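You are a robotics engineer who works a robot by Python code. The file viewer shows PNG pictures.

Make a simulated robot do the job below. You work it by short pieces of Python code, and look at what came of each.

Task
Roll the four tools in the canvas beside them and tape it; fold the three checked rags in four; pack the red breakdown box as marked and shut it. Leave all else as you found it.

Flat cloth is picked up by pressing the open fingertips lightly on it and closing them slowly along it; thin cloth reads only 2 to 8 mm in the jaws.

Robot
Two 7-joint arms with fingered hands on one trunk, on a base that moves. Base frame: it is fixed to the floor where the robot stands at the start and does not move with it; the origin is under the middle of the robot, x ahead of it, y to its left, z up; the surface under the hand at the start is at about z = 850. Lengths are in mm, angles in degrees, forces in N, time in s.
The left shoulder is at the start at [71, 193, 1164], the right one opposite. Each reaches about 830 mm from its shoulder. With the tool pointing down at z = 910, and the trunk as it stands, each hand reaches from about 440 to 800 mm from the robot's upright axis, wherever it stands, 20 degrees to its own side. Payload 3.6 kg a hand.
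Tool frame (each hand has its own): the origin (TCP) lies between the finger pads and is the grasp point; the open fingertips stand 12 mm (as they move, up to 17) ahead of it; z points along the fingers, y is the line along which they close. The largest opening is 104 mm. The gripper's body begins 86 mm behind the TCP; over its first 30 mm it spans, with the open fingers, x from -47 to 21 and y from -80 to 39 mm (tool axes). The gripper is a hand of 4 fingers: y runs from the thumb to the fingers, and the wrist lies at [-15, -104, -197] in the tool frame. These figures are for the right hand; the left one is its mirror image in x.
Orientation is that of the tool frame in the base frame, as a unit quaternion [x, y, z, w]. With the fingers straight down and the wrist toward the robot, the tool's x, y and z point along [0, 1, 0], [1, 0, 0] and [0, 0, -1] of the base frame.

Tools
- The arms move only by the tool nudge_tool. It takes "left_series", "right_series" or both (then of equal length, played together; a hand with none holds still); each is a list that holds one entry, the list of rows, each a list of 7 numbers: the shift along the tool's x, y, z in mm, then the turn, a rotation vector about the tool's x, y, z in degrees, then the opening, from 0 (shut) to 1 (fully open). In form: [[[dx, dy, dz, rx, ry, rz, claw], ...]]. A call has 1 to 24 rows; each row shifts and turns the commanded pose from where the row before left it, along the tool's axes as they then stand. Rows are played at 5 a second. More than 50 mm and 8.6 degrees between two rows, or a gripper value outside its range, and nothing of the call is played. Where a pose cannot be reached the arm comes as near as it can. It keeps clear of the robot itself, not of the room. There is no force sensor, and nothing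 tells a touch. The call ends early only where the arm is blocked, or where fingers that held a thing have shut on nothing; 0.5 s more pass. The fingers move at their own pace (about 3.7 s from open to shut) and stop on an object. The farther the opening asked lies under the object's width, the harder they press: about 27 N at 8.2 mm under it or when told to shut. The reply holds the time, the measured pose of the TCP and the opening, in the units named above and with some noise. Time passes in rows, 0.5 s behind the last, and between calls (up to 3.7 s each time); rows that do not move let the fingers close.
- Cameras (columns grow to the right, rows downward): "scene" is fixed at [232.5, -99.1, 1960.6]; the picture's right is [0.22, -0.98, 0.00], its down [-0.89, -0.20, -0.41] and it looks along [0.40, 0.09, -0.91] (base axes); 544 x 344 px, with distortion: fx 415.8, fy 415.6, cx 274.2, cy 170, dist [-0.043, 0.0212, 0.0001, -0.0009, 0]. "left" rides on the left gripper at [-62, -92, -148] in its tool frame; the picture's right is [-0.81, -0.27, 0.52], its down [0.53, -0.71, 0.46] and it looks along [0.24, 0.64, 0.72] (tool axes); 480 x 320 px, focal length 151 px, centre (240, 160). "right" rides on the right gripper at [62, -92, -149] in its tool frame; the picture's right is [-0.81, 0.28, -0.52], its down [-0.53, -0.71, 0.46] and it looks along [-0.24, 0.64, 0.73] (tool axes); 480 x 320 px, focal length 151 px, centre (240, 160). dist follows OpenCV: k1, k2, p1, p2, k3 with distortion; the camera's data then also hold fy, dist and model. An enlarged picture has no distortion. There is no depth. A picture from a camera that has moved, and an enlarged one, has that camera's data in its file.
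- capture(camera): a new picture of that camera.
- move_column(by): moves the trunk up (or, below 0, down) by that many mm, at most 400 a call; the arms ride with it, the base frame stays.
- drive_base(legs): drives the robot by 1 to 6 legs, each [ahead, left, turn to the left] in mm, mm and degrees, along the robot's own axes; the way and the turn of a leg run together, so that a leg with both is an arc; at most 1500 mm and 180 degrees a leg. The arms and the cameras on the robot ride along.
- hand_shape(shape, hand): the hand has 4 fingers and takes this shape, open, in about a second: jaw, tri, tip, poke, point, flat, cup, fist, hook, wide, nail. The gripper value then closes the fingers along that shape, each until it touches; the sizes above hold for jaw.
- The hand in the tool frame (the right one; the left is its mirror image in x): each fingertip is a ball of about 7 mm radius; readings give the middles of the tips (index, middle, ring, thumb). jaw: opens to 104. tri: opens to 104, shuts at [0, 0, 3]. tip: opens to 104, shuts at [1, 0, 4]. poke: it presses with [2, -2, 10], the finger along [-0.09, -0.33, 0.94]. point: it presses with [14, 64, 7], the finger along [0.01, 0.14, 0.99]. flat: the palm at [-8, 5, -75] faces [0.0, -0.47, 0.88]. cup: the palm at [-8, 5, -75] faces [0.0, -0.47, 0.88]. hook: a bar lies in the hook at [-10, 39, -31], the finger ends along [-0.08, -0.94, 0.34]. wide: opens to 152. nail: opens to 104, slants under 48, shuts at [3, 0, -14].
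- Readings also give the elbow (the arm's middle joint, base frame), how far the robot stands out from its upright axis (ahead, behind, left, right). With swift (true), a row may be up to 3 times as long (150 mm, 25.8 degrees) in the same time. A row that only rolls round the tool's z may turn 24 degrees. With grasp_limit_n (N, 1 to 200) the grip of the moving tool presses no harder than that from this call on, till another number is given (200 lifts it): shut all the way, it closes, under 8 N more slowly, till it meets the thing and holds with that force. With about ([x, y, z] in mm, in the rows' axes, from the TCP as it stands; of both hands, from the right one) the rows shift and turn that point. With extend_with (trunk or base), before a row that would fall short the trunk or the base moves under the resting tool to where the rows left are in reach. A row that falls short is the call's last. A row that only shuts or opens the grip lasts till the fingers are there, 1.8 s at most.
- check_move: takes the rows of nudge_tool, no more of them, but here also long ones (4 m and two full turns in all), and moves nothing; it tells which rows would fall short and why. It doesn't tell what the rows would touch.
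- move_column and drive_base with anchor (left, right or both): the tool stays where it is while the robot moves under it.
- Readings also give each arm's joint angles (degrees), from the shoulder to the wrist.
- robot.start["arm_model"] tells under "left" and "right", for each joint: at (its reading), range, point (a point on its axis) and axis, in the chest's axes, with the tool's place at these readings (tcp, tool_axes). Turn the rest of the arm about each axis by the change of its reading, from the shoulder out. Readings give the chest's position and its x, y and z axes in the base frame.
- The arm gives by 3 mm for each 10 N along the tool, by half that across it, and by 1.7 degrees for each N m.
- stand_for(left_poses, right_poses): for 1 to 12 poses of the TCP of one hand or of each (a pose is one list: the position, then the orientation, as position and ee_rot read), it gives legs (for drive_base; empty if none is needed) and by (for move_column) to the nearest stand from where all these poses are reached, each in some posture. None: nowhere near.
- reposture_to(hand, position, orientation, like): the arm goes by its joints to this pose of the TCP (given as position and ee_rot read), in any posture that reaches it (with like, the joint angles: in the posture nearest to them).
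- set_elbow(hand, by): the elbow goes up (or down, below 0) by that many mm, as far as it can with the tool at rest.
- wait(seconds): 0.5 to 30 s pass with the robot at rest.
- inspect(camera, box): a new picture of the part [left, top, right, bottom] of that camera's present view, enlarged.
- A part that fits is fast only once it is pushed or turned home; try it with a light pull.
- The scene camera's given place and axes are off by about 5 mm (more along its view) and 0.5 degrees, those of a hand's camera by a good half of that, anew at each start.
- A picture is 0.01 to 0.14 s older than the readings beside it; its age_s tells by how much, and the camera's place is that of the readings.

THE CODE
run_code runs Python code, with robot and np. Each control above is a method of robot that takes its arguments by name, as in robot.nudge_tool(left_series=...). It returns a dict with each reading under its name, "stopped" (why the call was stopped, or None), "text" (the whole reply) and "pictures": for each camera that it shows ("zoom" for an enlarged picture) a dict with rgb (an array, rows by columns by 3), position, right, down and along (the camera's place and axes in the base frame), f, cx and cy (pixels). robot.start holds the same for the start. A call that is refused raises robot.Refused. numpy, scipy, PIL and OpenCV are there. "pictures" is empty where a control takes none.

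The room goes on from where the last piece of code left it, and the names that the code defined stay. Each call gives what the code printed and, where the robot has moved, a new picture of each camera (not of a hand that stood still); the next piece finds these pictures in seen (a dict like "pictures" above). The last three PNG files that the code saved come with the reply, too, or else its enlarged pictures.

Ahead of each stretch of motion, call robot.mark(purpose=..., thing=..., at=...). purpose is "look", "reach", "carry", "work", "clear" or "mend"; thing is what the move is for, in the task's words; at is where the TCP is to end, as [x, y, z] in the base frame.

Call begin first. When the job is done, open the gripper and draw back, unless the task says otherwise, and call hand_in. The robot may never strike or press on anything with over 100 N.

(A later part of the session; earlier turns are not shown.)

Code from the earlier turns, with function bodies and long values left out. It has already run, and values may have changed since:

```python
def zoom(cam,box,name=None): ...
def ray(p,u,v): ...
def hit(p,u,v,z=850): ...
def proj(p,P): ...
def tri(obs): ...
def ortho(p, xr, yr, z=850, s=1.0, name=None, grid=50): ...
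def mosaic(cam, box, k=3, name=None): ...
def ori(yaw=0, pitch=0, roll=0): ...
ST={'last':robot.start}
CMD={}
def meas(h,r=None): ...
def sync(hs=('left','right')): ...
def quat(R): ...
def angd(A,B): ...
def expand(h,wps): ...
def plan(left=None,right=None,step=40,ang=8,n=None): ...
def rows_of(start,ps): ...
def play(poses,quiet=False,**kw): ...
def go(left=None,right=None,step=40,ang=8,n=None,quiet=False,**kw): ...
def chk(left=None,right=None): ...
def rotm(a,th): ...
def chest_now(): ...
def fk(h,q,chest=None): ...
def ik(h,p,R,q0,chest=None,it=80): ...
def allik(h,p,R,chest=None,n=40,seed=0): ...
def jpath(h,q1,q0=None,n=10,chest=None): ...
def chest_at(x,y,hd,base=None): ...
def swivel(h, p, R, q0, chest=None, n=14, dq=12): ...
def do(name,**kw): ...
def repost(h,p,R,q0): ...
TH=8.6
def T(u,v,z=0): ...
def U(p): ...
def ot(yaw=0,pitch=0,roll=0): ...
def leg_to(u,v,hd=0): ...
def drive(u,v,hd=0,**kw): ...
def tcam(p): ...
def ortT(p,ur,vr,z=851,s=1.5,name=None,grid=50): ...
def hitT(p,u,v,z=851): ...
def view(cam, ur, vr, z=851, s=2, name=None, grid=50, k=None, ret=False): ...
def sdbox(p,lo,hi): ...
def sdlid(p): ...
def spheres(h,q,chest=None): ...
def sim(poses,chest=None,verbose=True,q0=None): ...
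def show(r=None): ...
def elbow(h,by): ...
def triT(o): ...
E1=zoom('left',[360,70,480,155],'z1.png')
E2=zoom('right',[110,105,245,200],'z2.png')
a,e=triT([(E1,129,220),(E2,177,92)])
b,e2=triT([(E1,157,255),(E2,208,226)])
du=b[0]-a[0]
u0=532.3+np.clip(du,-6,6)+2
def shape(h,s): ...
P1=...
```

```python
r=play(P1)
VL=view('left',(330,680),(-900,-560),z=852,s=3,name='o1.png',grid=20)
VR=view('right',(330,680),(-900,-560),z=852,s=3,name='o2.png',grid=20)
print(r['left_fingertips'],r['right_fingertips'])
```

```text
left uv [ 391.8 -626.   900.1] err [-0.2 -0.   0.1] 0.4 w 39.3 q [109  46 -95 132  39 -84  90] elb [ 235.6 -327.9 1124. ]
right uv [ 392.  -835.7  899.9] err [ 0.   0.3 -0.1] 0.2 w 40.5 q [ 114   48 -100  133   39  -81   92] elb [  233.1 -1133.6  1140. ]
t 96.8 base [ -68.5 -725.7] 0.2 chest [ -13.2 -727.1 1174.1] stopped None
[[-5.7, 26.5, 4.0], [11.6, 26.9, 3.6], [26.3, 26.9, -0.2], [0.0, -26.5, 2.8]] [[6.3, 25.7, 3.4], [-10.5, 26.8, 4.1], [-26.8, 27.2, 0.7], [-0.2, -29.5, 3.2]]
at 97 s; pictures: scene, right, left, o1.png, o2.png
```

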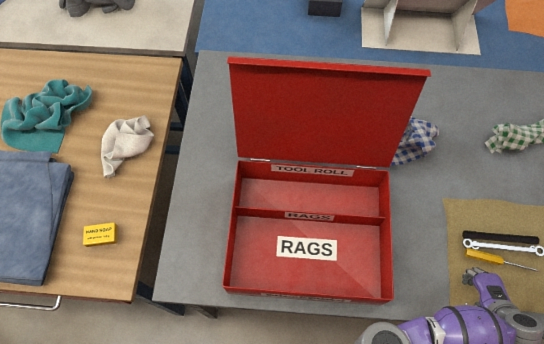

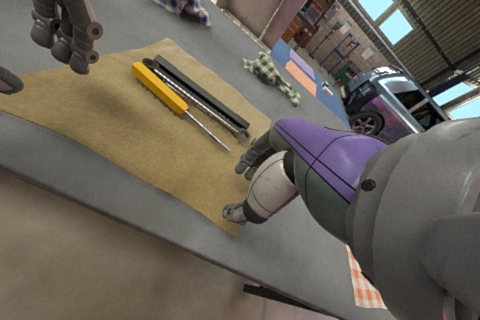

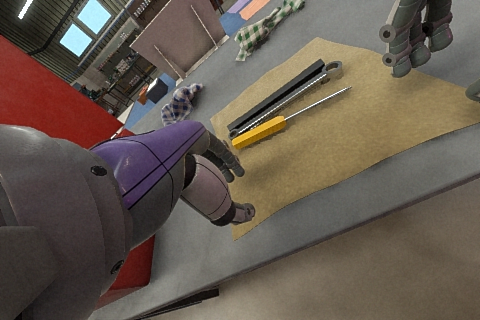

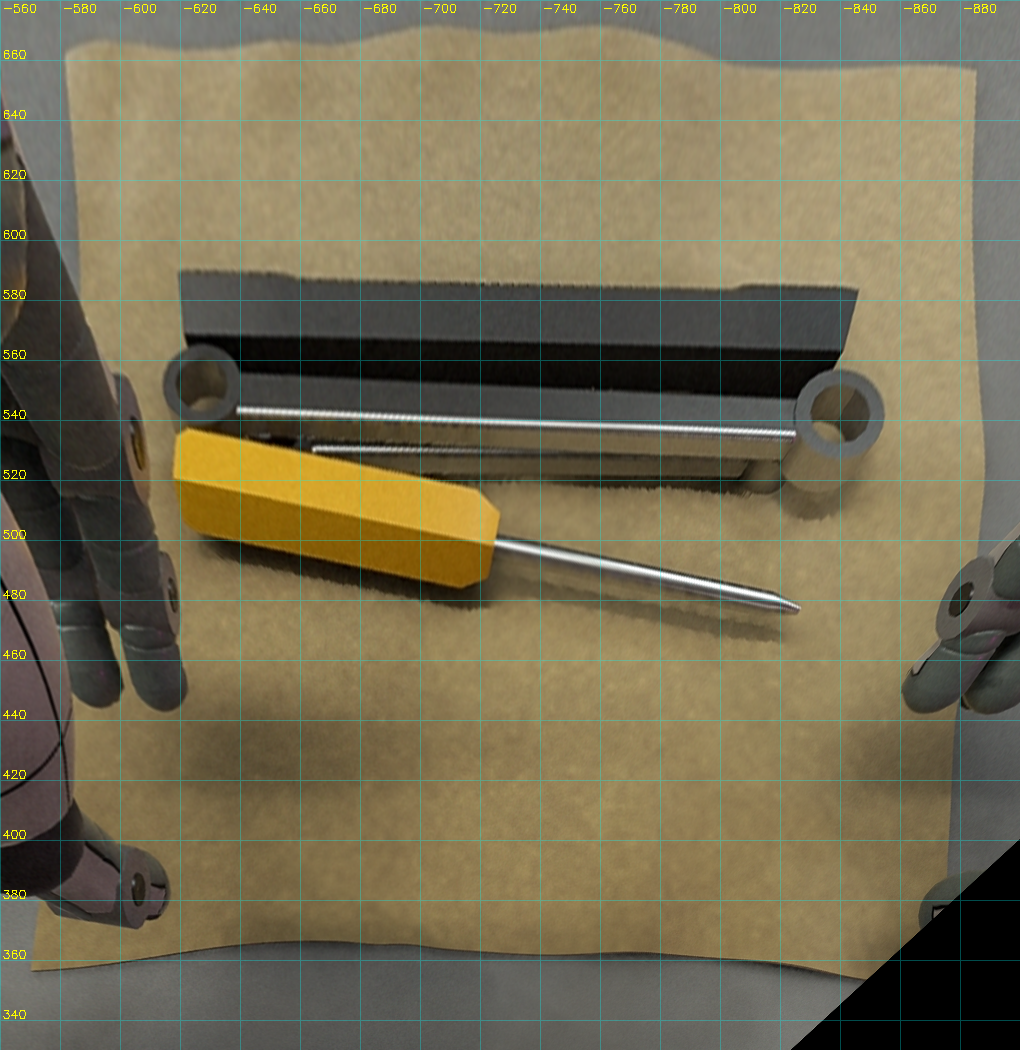

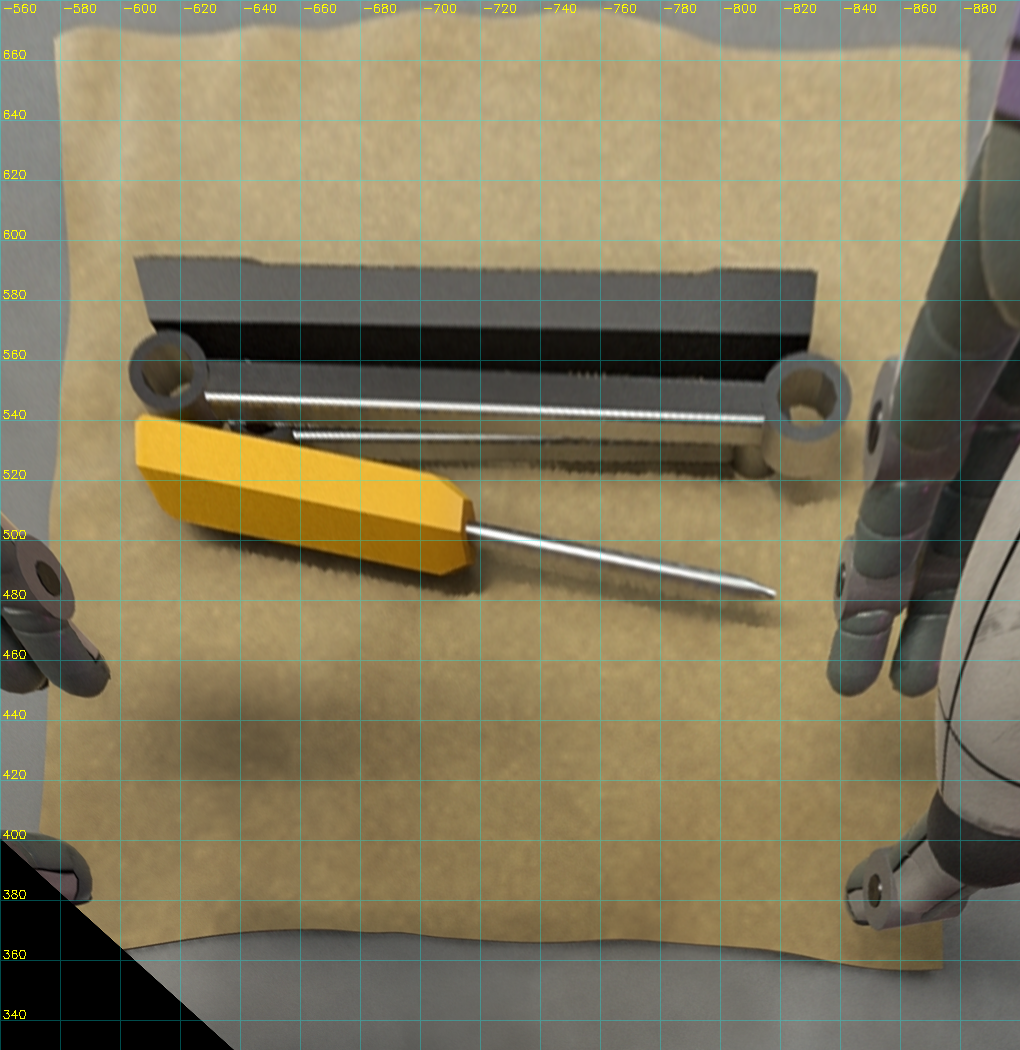

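```python
r=go(left=[(T(393,-626,872),),(T(393,-626,861),)],right=[(T(389,-836,872),),(T(389,-836,861),)],step=[15,6])
robot.mark(purpose='work',thing='canvas, near edge',at=T(408,-836,861).tolist())
r=go(left=[(T(411,-626,861),None,0.0),(None,)],right=[(T(407,-836,861),None,0.0),(None,)],n=[9,2],grasp_limit_n=15)
print(r['left_fingertips'],r['right_fingertips'])
p=zoom('left',[190,130,340,250],'z1.png');p=zoom('right',[140,130,290,250],'z2.png')
```

```text
left uv [ 392.9 -626.4  862.6] err [-0.1 -0.4  1.6] 0.3 w 39.9 q [104  46 -98 129  32 -82  91] elb [ 233.2 -330.6 1103. ]
right uv [ 388.9 -835.1  863.4] err [-0.1  0.9  2.4] 0.4 w 38.9 q [ 108   48 -102  131   33  -79   93] elb [  231.6 -1130.3  1118. ]
t 98.1 base [ -68.6 -725.7] 0.2 chest [ -14.1 -727.2 1174.3] stopped None
left uv [ 410.6 -625.8  862.8] err [-0.4  0.2  1.8] 0.3 w 0.0 q [105  45 -98 126  34 -79  89] elb [ 237.8 -333.3 1107. ]
right uv [ 407.  -835.1  863.3] err [0.  0.9 2.3] 0.4 w 0.0 q [ 108   47 -102  127   34  -77   91] elb [  235.  -1127.8  1118. ]
t 100.7 base [ -68.5 -725.7] 0.2 chest [ -14.  -727.1 1174.1] stopped None
[[-6.8, 2.5, 4.0], [11.2, 1.6, 2.5], [28.3, -0.6, 0.5], [0.5, -9.5, 4.6]] [[5.8, 1.8, 4.6], [-11.1, 0.3, 4.3], [-26.5, -0.7, 0.9], [-0.9, -8.5, 2.8]]
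at 102 s; pictures: scene, right, left, z1.png, z2.png
```

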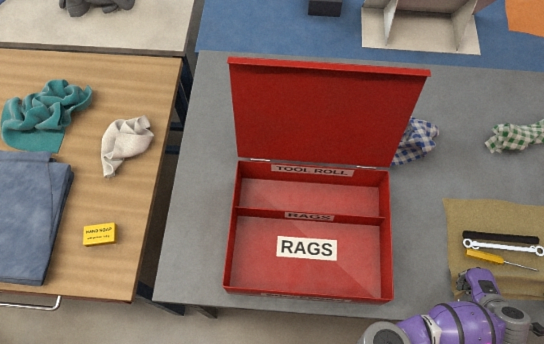

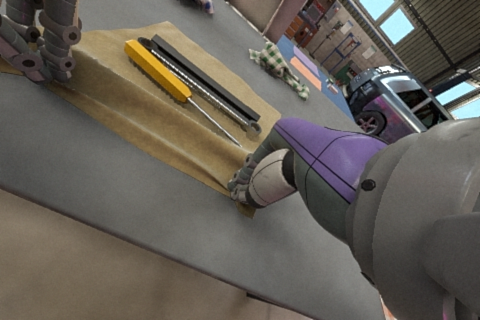

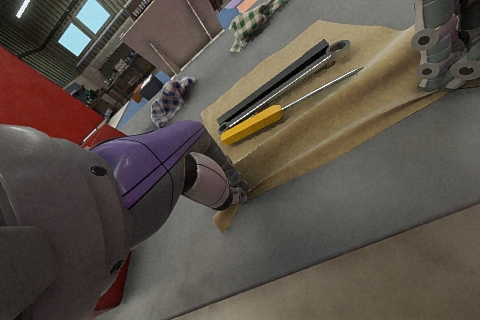

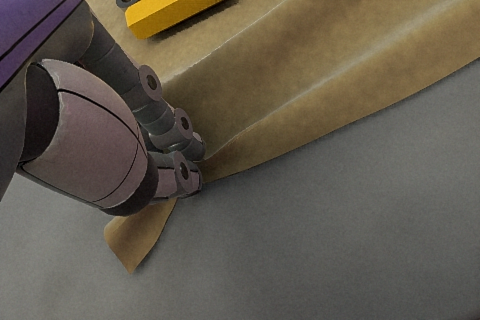

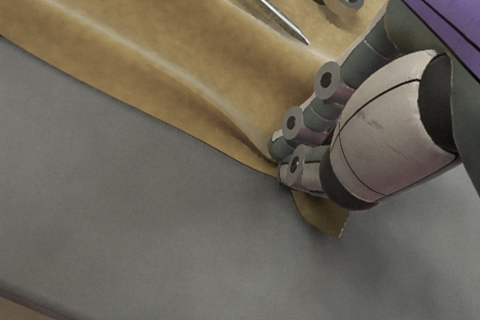

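```python
p=zoom('left',[215,170,275,215],'z1.png');p=zoom('right',[205,165,265,215],'z2.png');p=zoom('right',[0,20,110,100],'z3.png')
```

```text
at 103 s; pictures: z1.png, z2.png, z3.png
```

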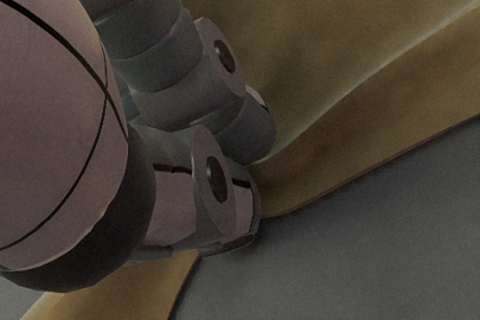

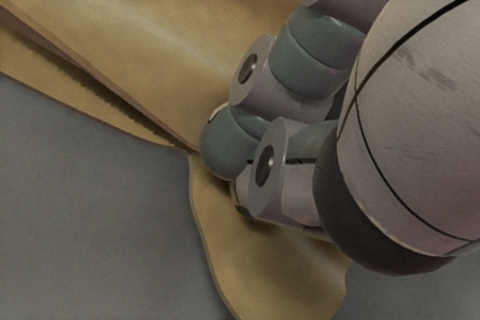

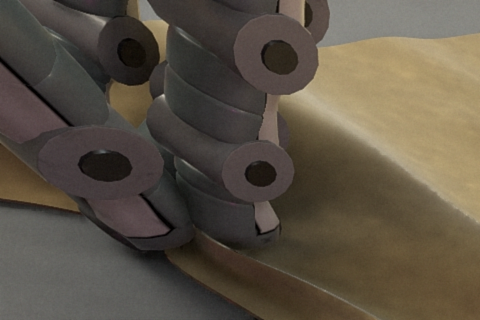

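```python
r=go(left=[(T(411,-626,885),)],right=[(T(407,-836,885),)],step=8)
p=zoom('left',[190,130,340,250],'z1.png');p=zoom('right',[140,130,290,250],'z2.png');p=zoom('right',[0,20,150,140],'z3.png')
```

```text
left uv [ 411.  -625.6  884.3] err [-0.   0.4 -0.7] 0.3 w 0.0 q [108  46 -96 127  37 -81  88] elb [ 237.1 -331.2 1116. ]
right uv [ 407.  -835.9  884.6] err [-0.   0.1 -0.4] 0.2 w 0.0 q [ 112   47 -101  129   38  -78   91] elb [  235.7 -1129.9  1133. ]
t 103.7 base [ -68.5 -725.7] 0.2 chest [ -13.1 -727.1 1173.3] stopped None
at 104 s; pictures: scene, right, left, z1.png, z2.png, z3.png
```

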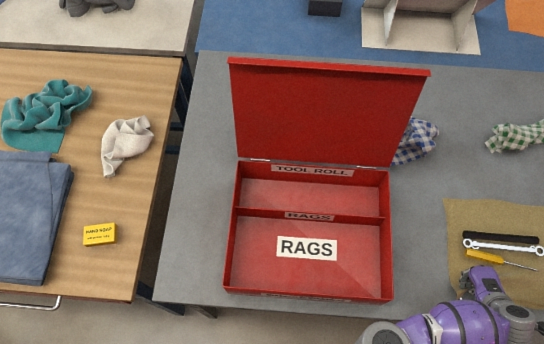

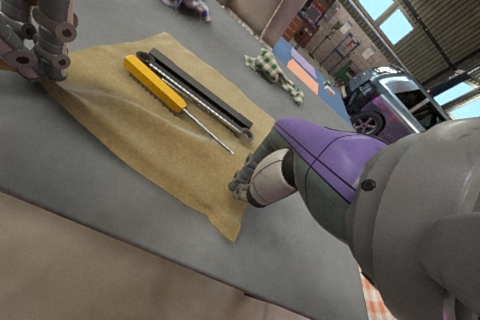

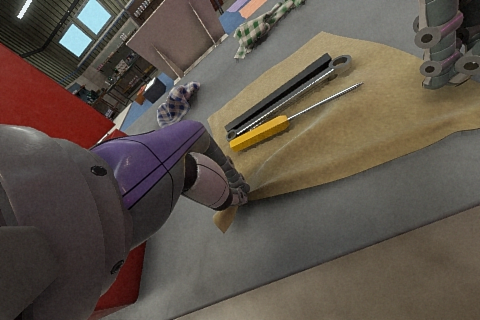

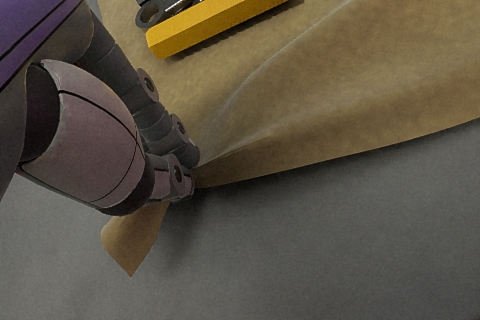

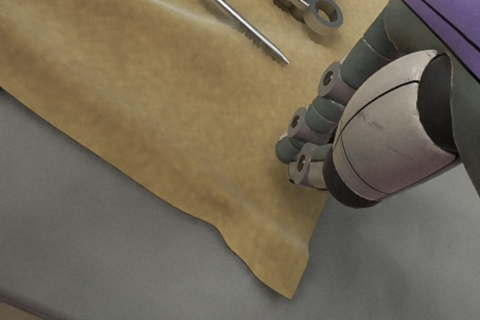

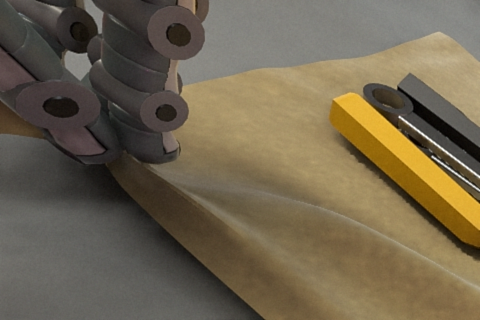

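```python
VR=view('right',(330,530),(-900,-600),z=852,s=3.5,name='o2.png',grid=20)
```

```text
at 104 s; pictures: o2.png
```

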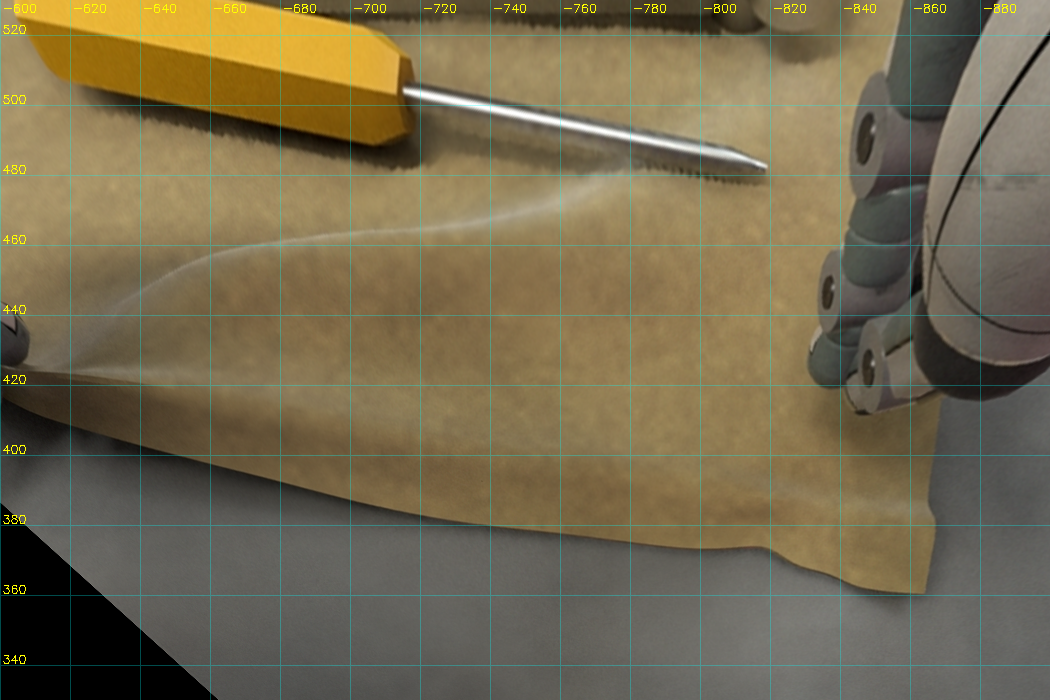

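```python
robot.mark(purpose='mend',thing='canvas, near edge',at=T(402,-826,860).tolist())
r=go(right=[(T(402,-826,880),ot(0,0.3),0.46),(T(402,-826,870),),(T(402,-826,859.5),)],n=[7,2,2])
print(r['right_fingertips'])
r=go(right=[(T(409,-826,859.5),None,0.22)],n=[5])
p=zoom('right',[170,140,290,230],'z2.png');p=zoom('left',[390,20,480,130],'z3.png')
```

```text
left uv [ 410.9 -625.8  884.6] err [-0.1  0.2 -0.4] 0.2 w 0.0 q [108  46 -96 127  37 -81  88] elb [ 237.1 -331.2 1116. ]
right uv [ 402.5 -825.7  862.4] err [0.5 0.3 2.9] 0.3 w 47.0 q [ 109   45 -102  127   35  -78   92] elb [  242.3 -1119.8  1118. ]
t 106.3 base [ -68.5 -725.7] 0.2 chest [ -13.7 -727.  1173.5] stopped None
[[6.3, 31.5, 4.6], [-10.6, 31.0, 4.5], [-27.1, 31.4, 1.2], [-0.1, -31.8, 2.5]]
left uv [ 410.9 -625.7  884.5] err [-0.1  0.3 -0.5] 0.3 w 0.0 q [108  46 -96 127  37 -81  88] elb [ 237.1 -331.2 1116. ]
right uv [ 409.9 -825.9  860.3] err [0.9 0.1 0.8] 0.4 w 21.4 q [ 109   45 -102  126   35  -77   91] elb [  243.6 -1118.   1118. ]
t 107.8 base [ -68.5 -725.7] 0.2 chest [ -13.2 -727.  1173.4] stopped None
at 108 s; pictures: scene, right, z2.png, z3.png
```

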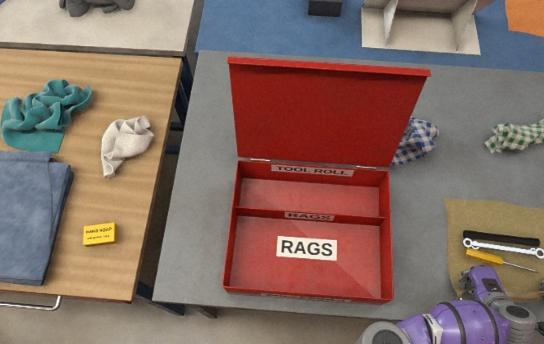

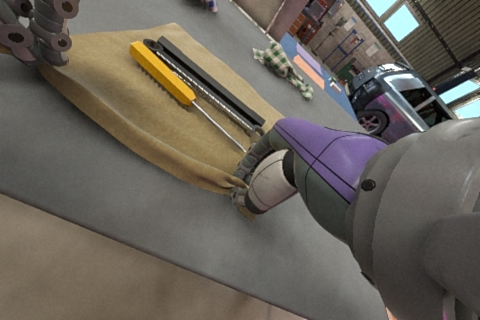

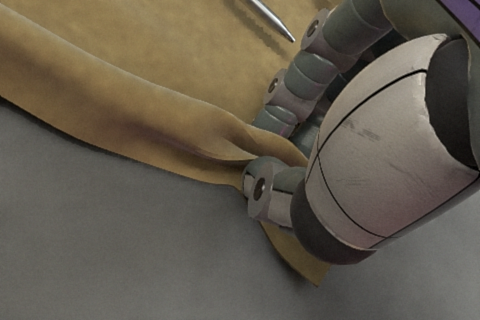

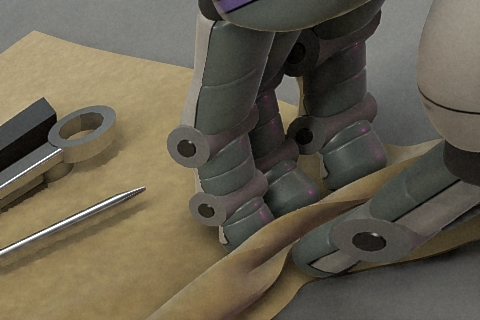

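```python
r=go(right=[(T(415,-826,859.8),None,0.0),(None,)],n=[4,2],grasp_limit_n=15)
print(r['right_fingertips'])
robot.mark(purpose='work',thing='canvas, near edge',at=T(562,-826,890).tolist())
r=go(right=[(T(415,-826,885),)],step=8)
print(r['right_fingertips'])
p=zoom('right',[170,140,290,230],'z2.png');p=zoom('left',[390,20,480,130],'z3.png')
```

```text
left uv [ 410.7 -625.6  884.5] err [-0.3  0.4 -0.5] 0.2 w 0.0 q [108  46 -96 127  37 -81  88] elb [ 237.1 -331.2 1116. ]
right uv [ 416.1 -825.3  861.5] err [1.1 0.7 1.7] 0.4 w 9.9 q [ 109   44 -101  124   36  -77   90] elb [  243.7 -1117.   1118. ]
t 110.0 base [ -68.5 -725.7] 0.2 chest [ -13.4 -727.  1173.4] stopped None
[[4.7, 9.6, 3.2], [-11.6, 11.3, 2.9], [-26.7, 7.7, -0.2], [1.6, -4.9, 1.5]]
left uv [ 410.8 -625.8  884.4] err [-0.2  0.2 -0.6] 0.2 w 0.0 q [108  46 -96 127  37 -81  88] elb [ 237.1 -331.2 1117. ]
right uv [ 415.6 -825.8  884.4] err [ 0.6  0.2 -0.6] 0.3 w 6.5 q [ 112   45 -100  126   40  -78   90] elb [  244.4 -1119.1  1133. ]
t 111.1 base [ -68.5 -725.7] 0.2 chest [ -13.3 -727.1 1174.3] stopped None
[[5.4, 9.7, 4.1], [-10.8, 9.4, 2.9], [-27.9, 5.2, 0.5], [1.6, -4.9, 1.5]]
at 111 s; pictures: scene, right, z2.png, z3.png
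```

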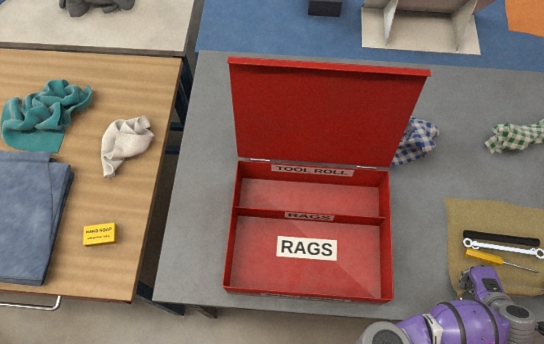

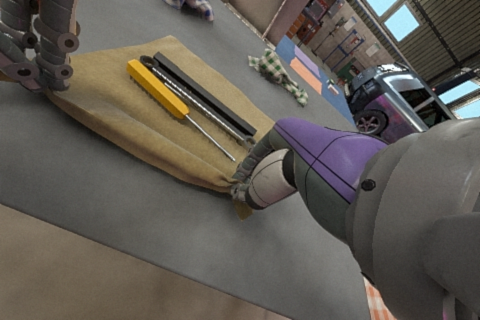

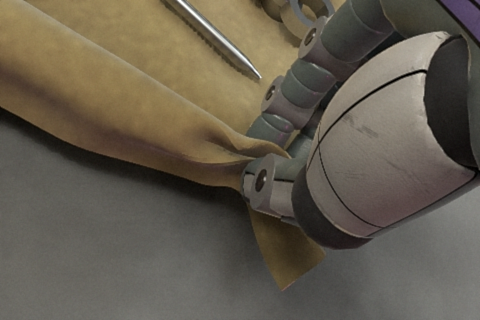

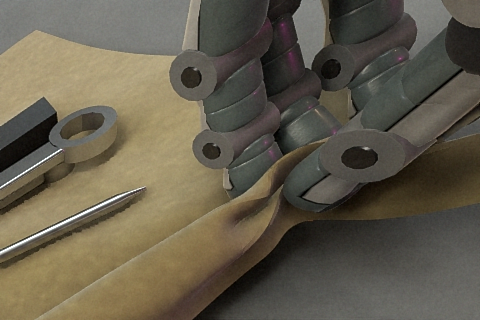

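```python
P1=plan(left=[(T(430,-626,925),ot(0,-4)),(T(470,-626,958),ot(0,-12)),(T(510,-626,965),ot(0,-20))],right=[(T(440,-827,910),ot(0,-4)),(T(475,-828,932),ot(0,-12)),(T(508,-829,938),ot(0,-20))],step=14)
_=sim(P1)
r=play(P1)
p=mosaic('left',[190,20,480,260],4,'z1.png');p=mosaic('right',[0,20,300,260],4,'z2.png');p=zoom('scene',[430,190,544,320],'z3.png')
```

```text
left rows 11 fail None {'box': (116, 'forearm', 0), 'lid': (226, 'palm', 10), 'table': (77, 'palm', 0)} q [118.9  31.3 -86.9  85.   76.4 -83.3  54. ] elb [ 285.4 -396.8 1168.8]
right rows 11 fail None {'box': (352, 'cam', 0), 'lid': (417, 'cam', 10), 'table': (73, 'palm', 0)} q [119.7  32.1 -93.1  86.1  77.3 -77.9  55.8] elb [  284.9 -1060.   1169.8]
arm-arm 37 0
left uv [ 510.2 -625.9  964.5] err [ 0.2  0.1 -0.5] 0.1 w 0.0 q [118  31 -86  85  76 -84  54] elb [ 285.8 -397.2 1166. ]
right uv [ 508.6 -828.6  937.8] err [ 0.6  0.4 -0.2] 0.2 w 6.3 q [119  32 -92  86  77 -78  56] elb [  284.6 -1060.5  1168. ]
t 114.0 base [ -68.5 -725.7] 0.2 chest [ -13.2 -727.1 1174. ] stopped None
at 115 s; pictures: scene, right, left, z1.png, z2.png, z3.png
```

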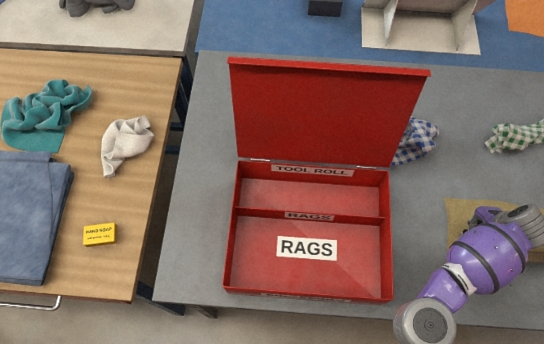

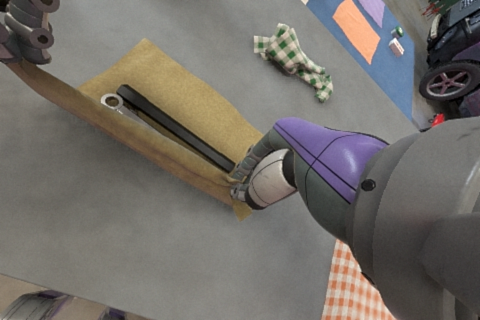

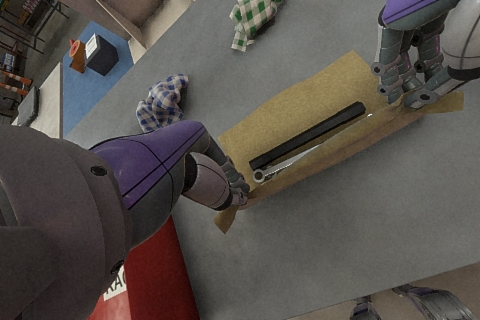

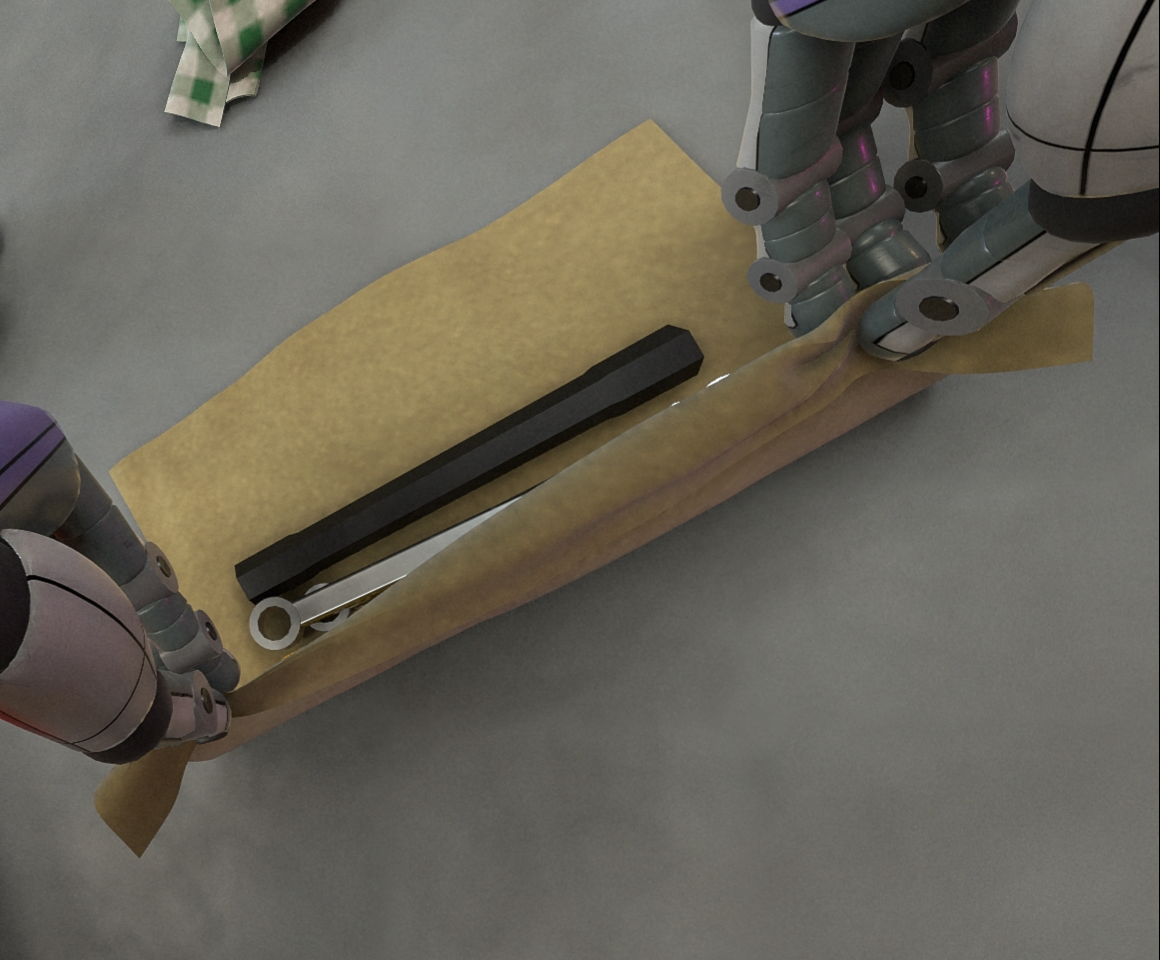

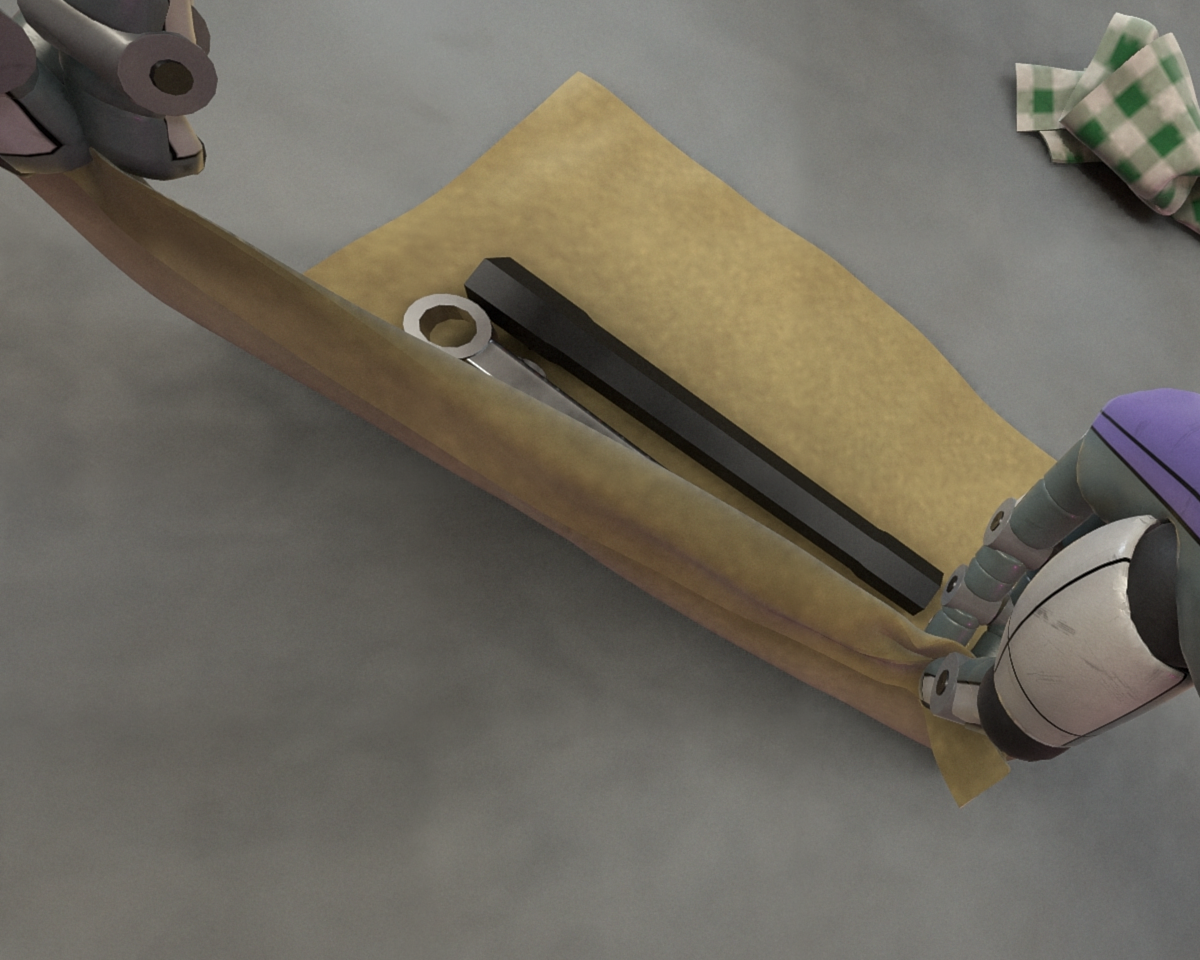

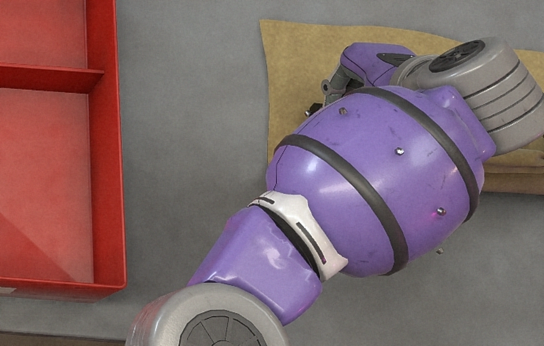

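```python
def chestT(u,v,hd=0):
    b=T(u,v);return chest_at(b[0],b[1],hd+TH)
P2=plan(left=[(T(545,-626,950),ot(0,-35)),(T(572,-626,922),ot(0,-50)),(T(585,-626,897),ot(0,-58))],right=[(T(532,-829,928),ot(0,-35)),(T(550,-829,912),ot(0,-50)),(T(560,-829,900),ot(0,-58))],step=14)
for ub in (40,70):
    _=sim(P2,chest=chestT(ub,-727))
```

```text
left rows 9 fail None {'box': (124, 'elbow', 5), 'lid': (148, 'forearm', 7), 'table': (36, 'palm', 8)} q [ 111.     8.2  -89.3   32.1   95.  -102.7   24.6] elb [ 423.5 -520.8 1124.3]
right rows 9 fail None {'box': (357, 'cam', 8), 'lid': (351, 'cam', 8), 'table': (39, 'palm', 8)} q [112.7  16.  -93.7  49.8 100.9 -99.9  34.2] elb [ 418.9 -979.3 1131.7]
arm-arm 42 4
left rows 9 fail None {'box': (112, 'elbow', 7), 'lid': (133, 'forearm', 8), 'table': (36, 'palm', 8)} q [ 110.3   17.7  -88.9   52.7   96.9 -101.4   35.9] elb [ 446.4 -469.4 1121.8]
right rows 9 fail None {'box': (357, 'cam', 8), 'lid': (351, 'cam', 8), 'table': (39, 'palm', 8)} q [112.8  22.4 -93.9  64.2 101.9 -98.   42.1] elb [  440.5 -1013.4  1132.9]
arm-arm 42 4
at 115 s; pictures: none, as the robot has not moved
```

```python
r=drive(60,-727,anchor='both')
P2=plan(left=[(T(545,-626,950),ot(0,-35)),(T(572,-626,922),ot(0,-50))],right=[(T(532,-829,928),ot(0,-35)),(T(550,-829,912),ot(0,-50))],step=14,ang=6)
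_=sim(P2)
r=play(P2)
def both(k=4):
    a=mosaic('left',[190,20,480,280],k,'z1.png');b=mosaic('right',[0,20,300,280],k,'z2.png');return a,b
a,b=both()
```

```text
leg [128.5  -1.5  -0.2]
left uv [ 512.9 -624.2  964.1] err [0. 0. 0.] 0.0 w 0.0 q [119  44 -87 119  76 -88  75] elb [ 379.6 -338.6 1169. ]
right uv [ 511.3 -826.8  937.4] err [0. 0. 0.] 0.0 w 6.3 q [120  44 -94 119  74 -83  77] elb [  381.8 -1113.6  1172. ]
t 118.2 base [  63.8 -730.6] 0.0 chest [ 118.  -727.8 1175.2] stopped None
base uv [  63.8 -730.6    0. ] 0.0
left rows 6 fail None {'box': (120, 'elbow', 5), 'lid': (146, 'forearm', 5), 'table': (69, 'palm', 5)} q [113.6  24.8 -88.7  69.2  95.3 -97.1  44.8] elb [ 429.8 -430.7 1141.7]
right rows 6 fail None {'box': (362, 'cam', 5), 'lid': (360, 'cam', 5), 'table': (59, 'palm', 5)} q [115.2  28.2 -93.7  77.   98.3 -92.9  48.9] elb [  424.3 -1041.6  1148. ]
arm-arm 42 4
left uv [ 571.7 -626.1  921.6] err [-0.3 -0.1 -0.4] 0.2 w 0.0 q [113  25 -87  69  94 -98  45] elb [ 429.4 -431.1 1138. ]
right uv [ 549.4 -828.6  912.7] err [-0.6  0.4  0.7] 0.3 w 6.3 q [114  28 -92  77  97 -94  49] elb [  423.9 -1042.1  1144. ]
t 119.9 base [  63.9 -730.6] 0.0 chest [ 117.7 -727.9 1175.2] stopped None
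at 120 s; pictures: scene, right, left, z1.png, z2.png
```

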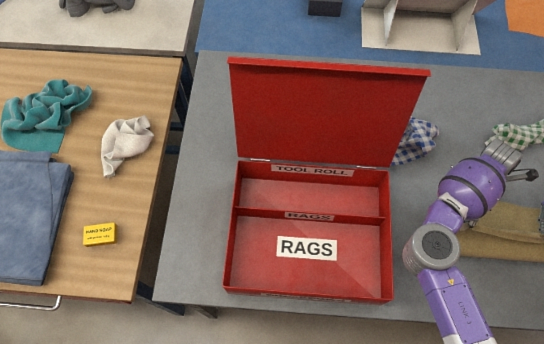

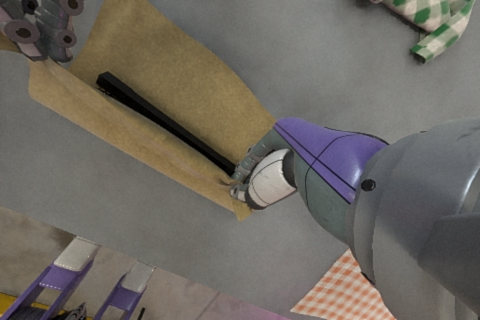

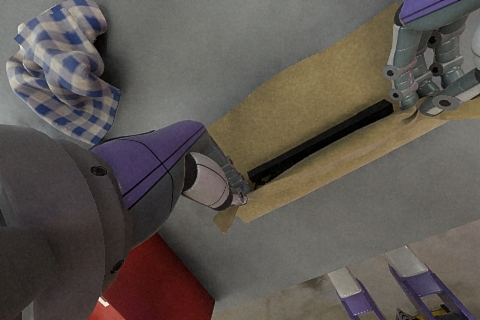

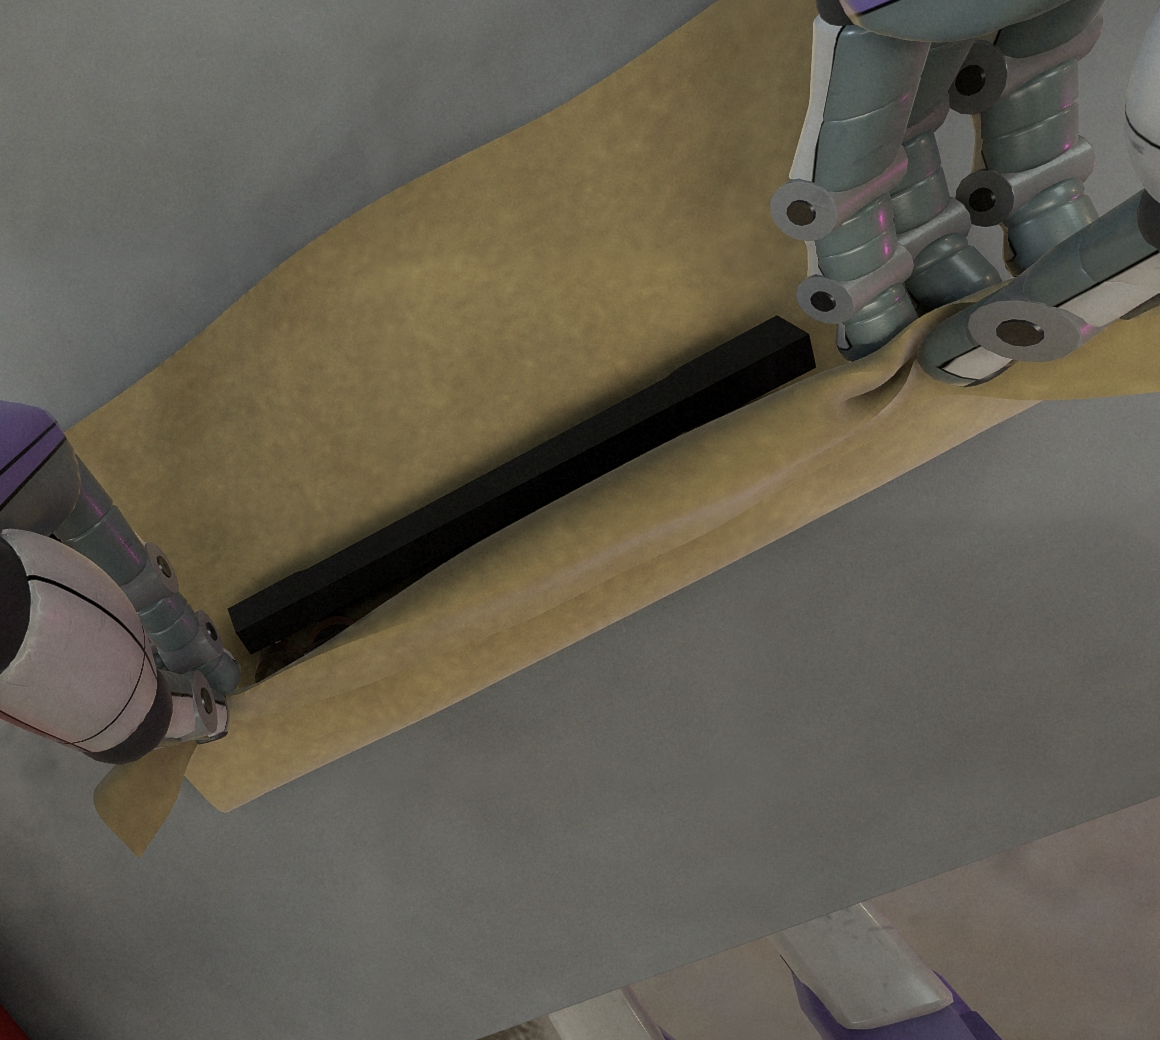

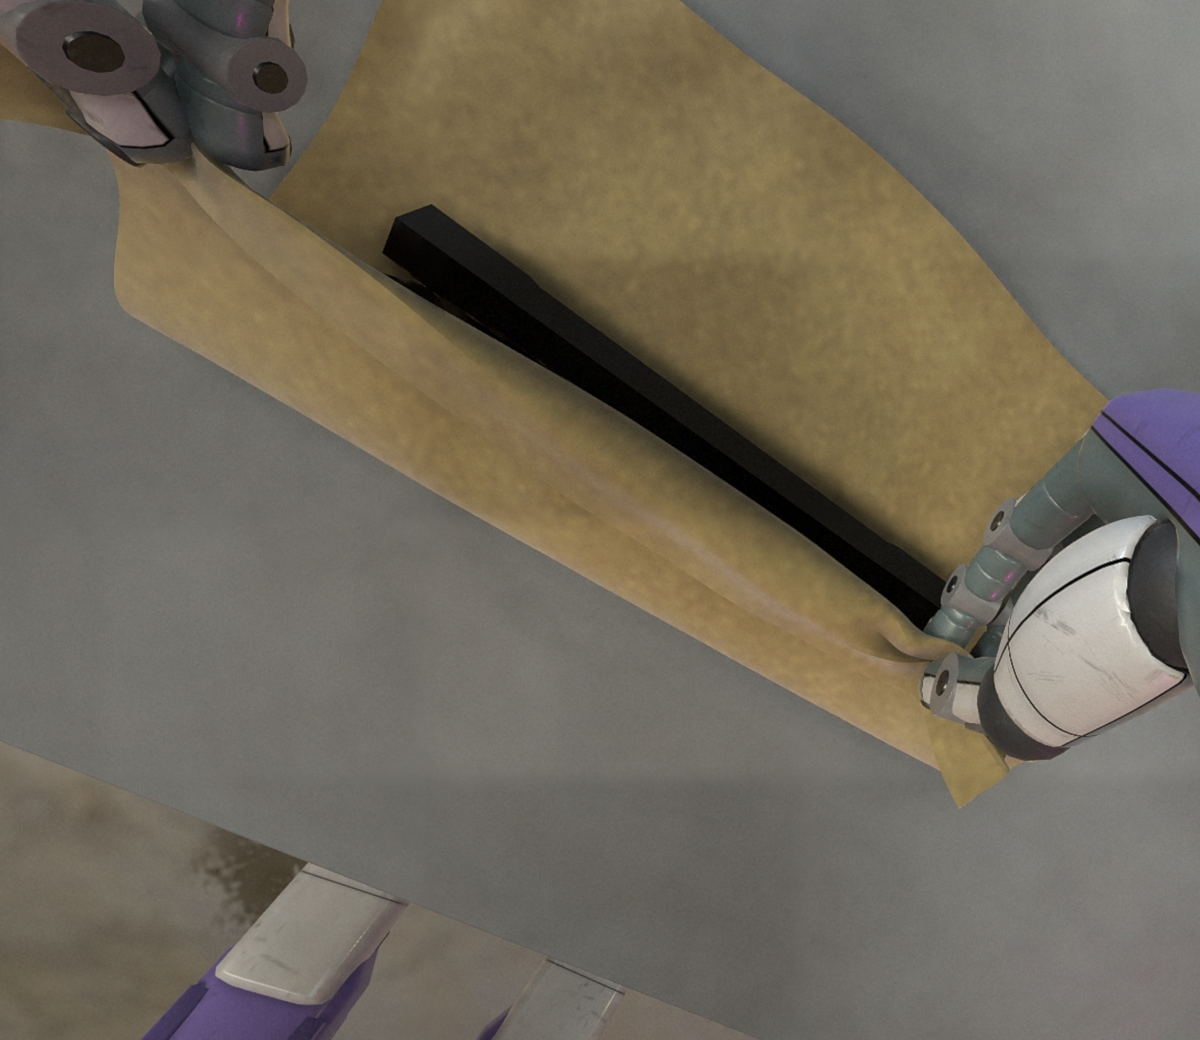

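```python
ortT(a,(440,690),(-900,-560),z=866,s=3,name='o1.png',grid=20);ortT(b,(440,690),(-900,-560),z=866,s=3,name='o2.png',grid=20)
p=zoom('scene',[430,190,544,300],'z3.png')
```

```text
at 120 s; pictures: o1.png, o2.png, z3.png
```

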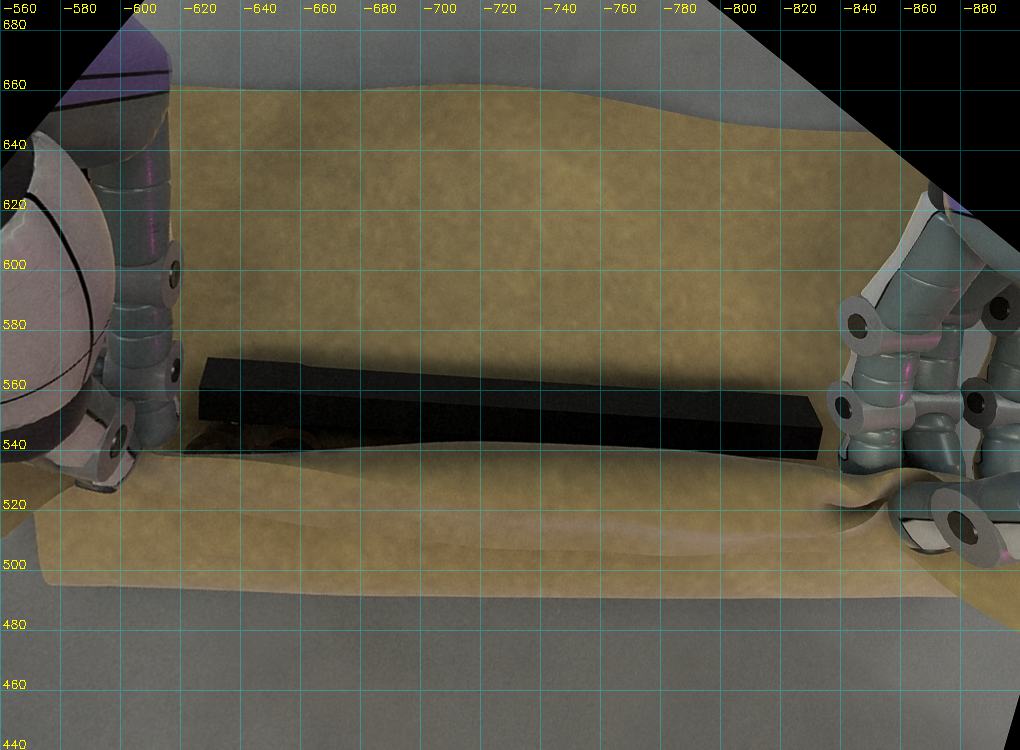

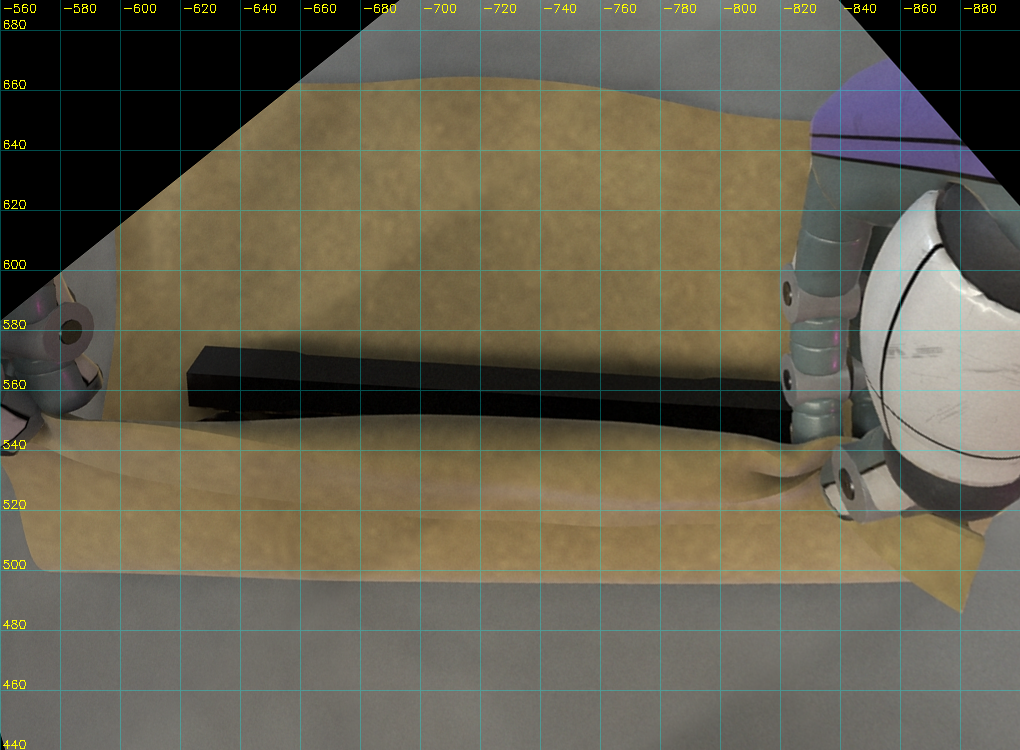

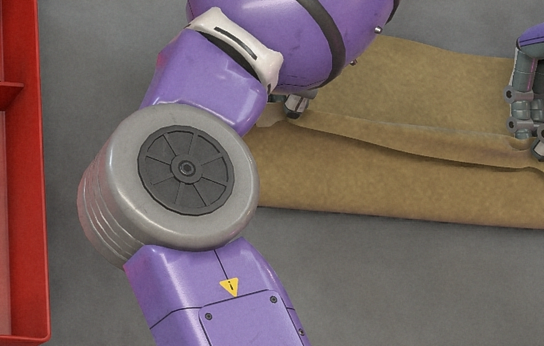

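```python
P2=plan(left=[(T(590,-626,897),ot(0,-58))],right=[(T(572,-829,897),ot(0,-58))],step=7,ang=6)
_=sim(P2)
r=play(P2)
a,b=both()
ortT(a,(440,690),(-900,-560),z=866,s=3,name='z1.png',grid=20)
p=zoom('scene',[430,190,544,300],'z3.png')
```

```text
left rows 5 fail None {'box': (116, 'elbow', 1), 'lid': (137, 'forearm', 4), 'table': (36, 'palm', 4)} q [ 110.3   13.9  -88.8   45.    95.9 -101.9   31.7] elb [ 441.8 -488.  1122.9]
right rows 5 fail None {'box': (356, 'cam', 4), 'lid': (349, 'cam', 4), 'table': (36, 'palm', 4)} q [111.8  18.7 -92.9  55.2 100.3 -99.2  37.1] elb [ 438.4 -992.3 1129.5]
arm-arm 41 4
left uv [ 590.4 -626.   897.4] err [ 0.4 -0.   0.4] 0.1 w 0.0 q [ 110   14  -88   44   95 -102   31] elb [ 441.9 -488.6 1122. ]
right uv [ 571.7 -828.7  897. ] err [-0.3  0.3  0. ] 0.2 w 6.3 q [ 112   19  -92   55  100 -100   37] elb [ 438.6 -991.7 1128. ]
t 121.4 base [  63.9 -730.6] 0.0 chest [ 117.7 -727.9 1175.2] stopped None
at 122 s; pictures: scene, right, left, z2.png, z1.png, z3.png
```

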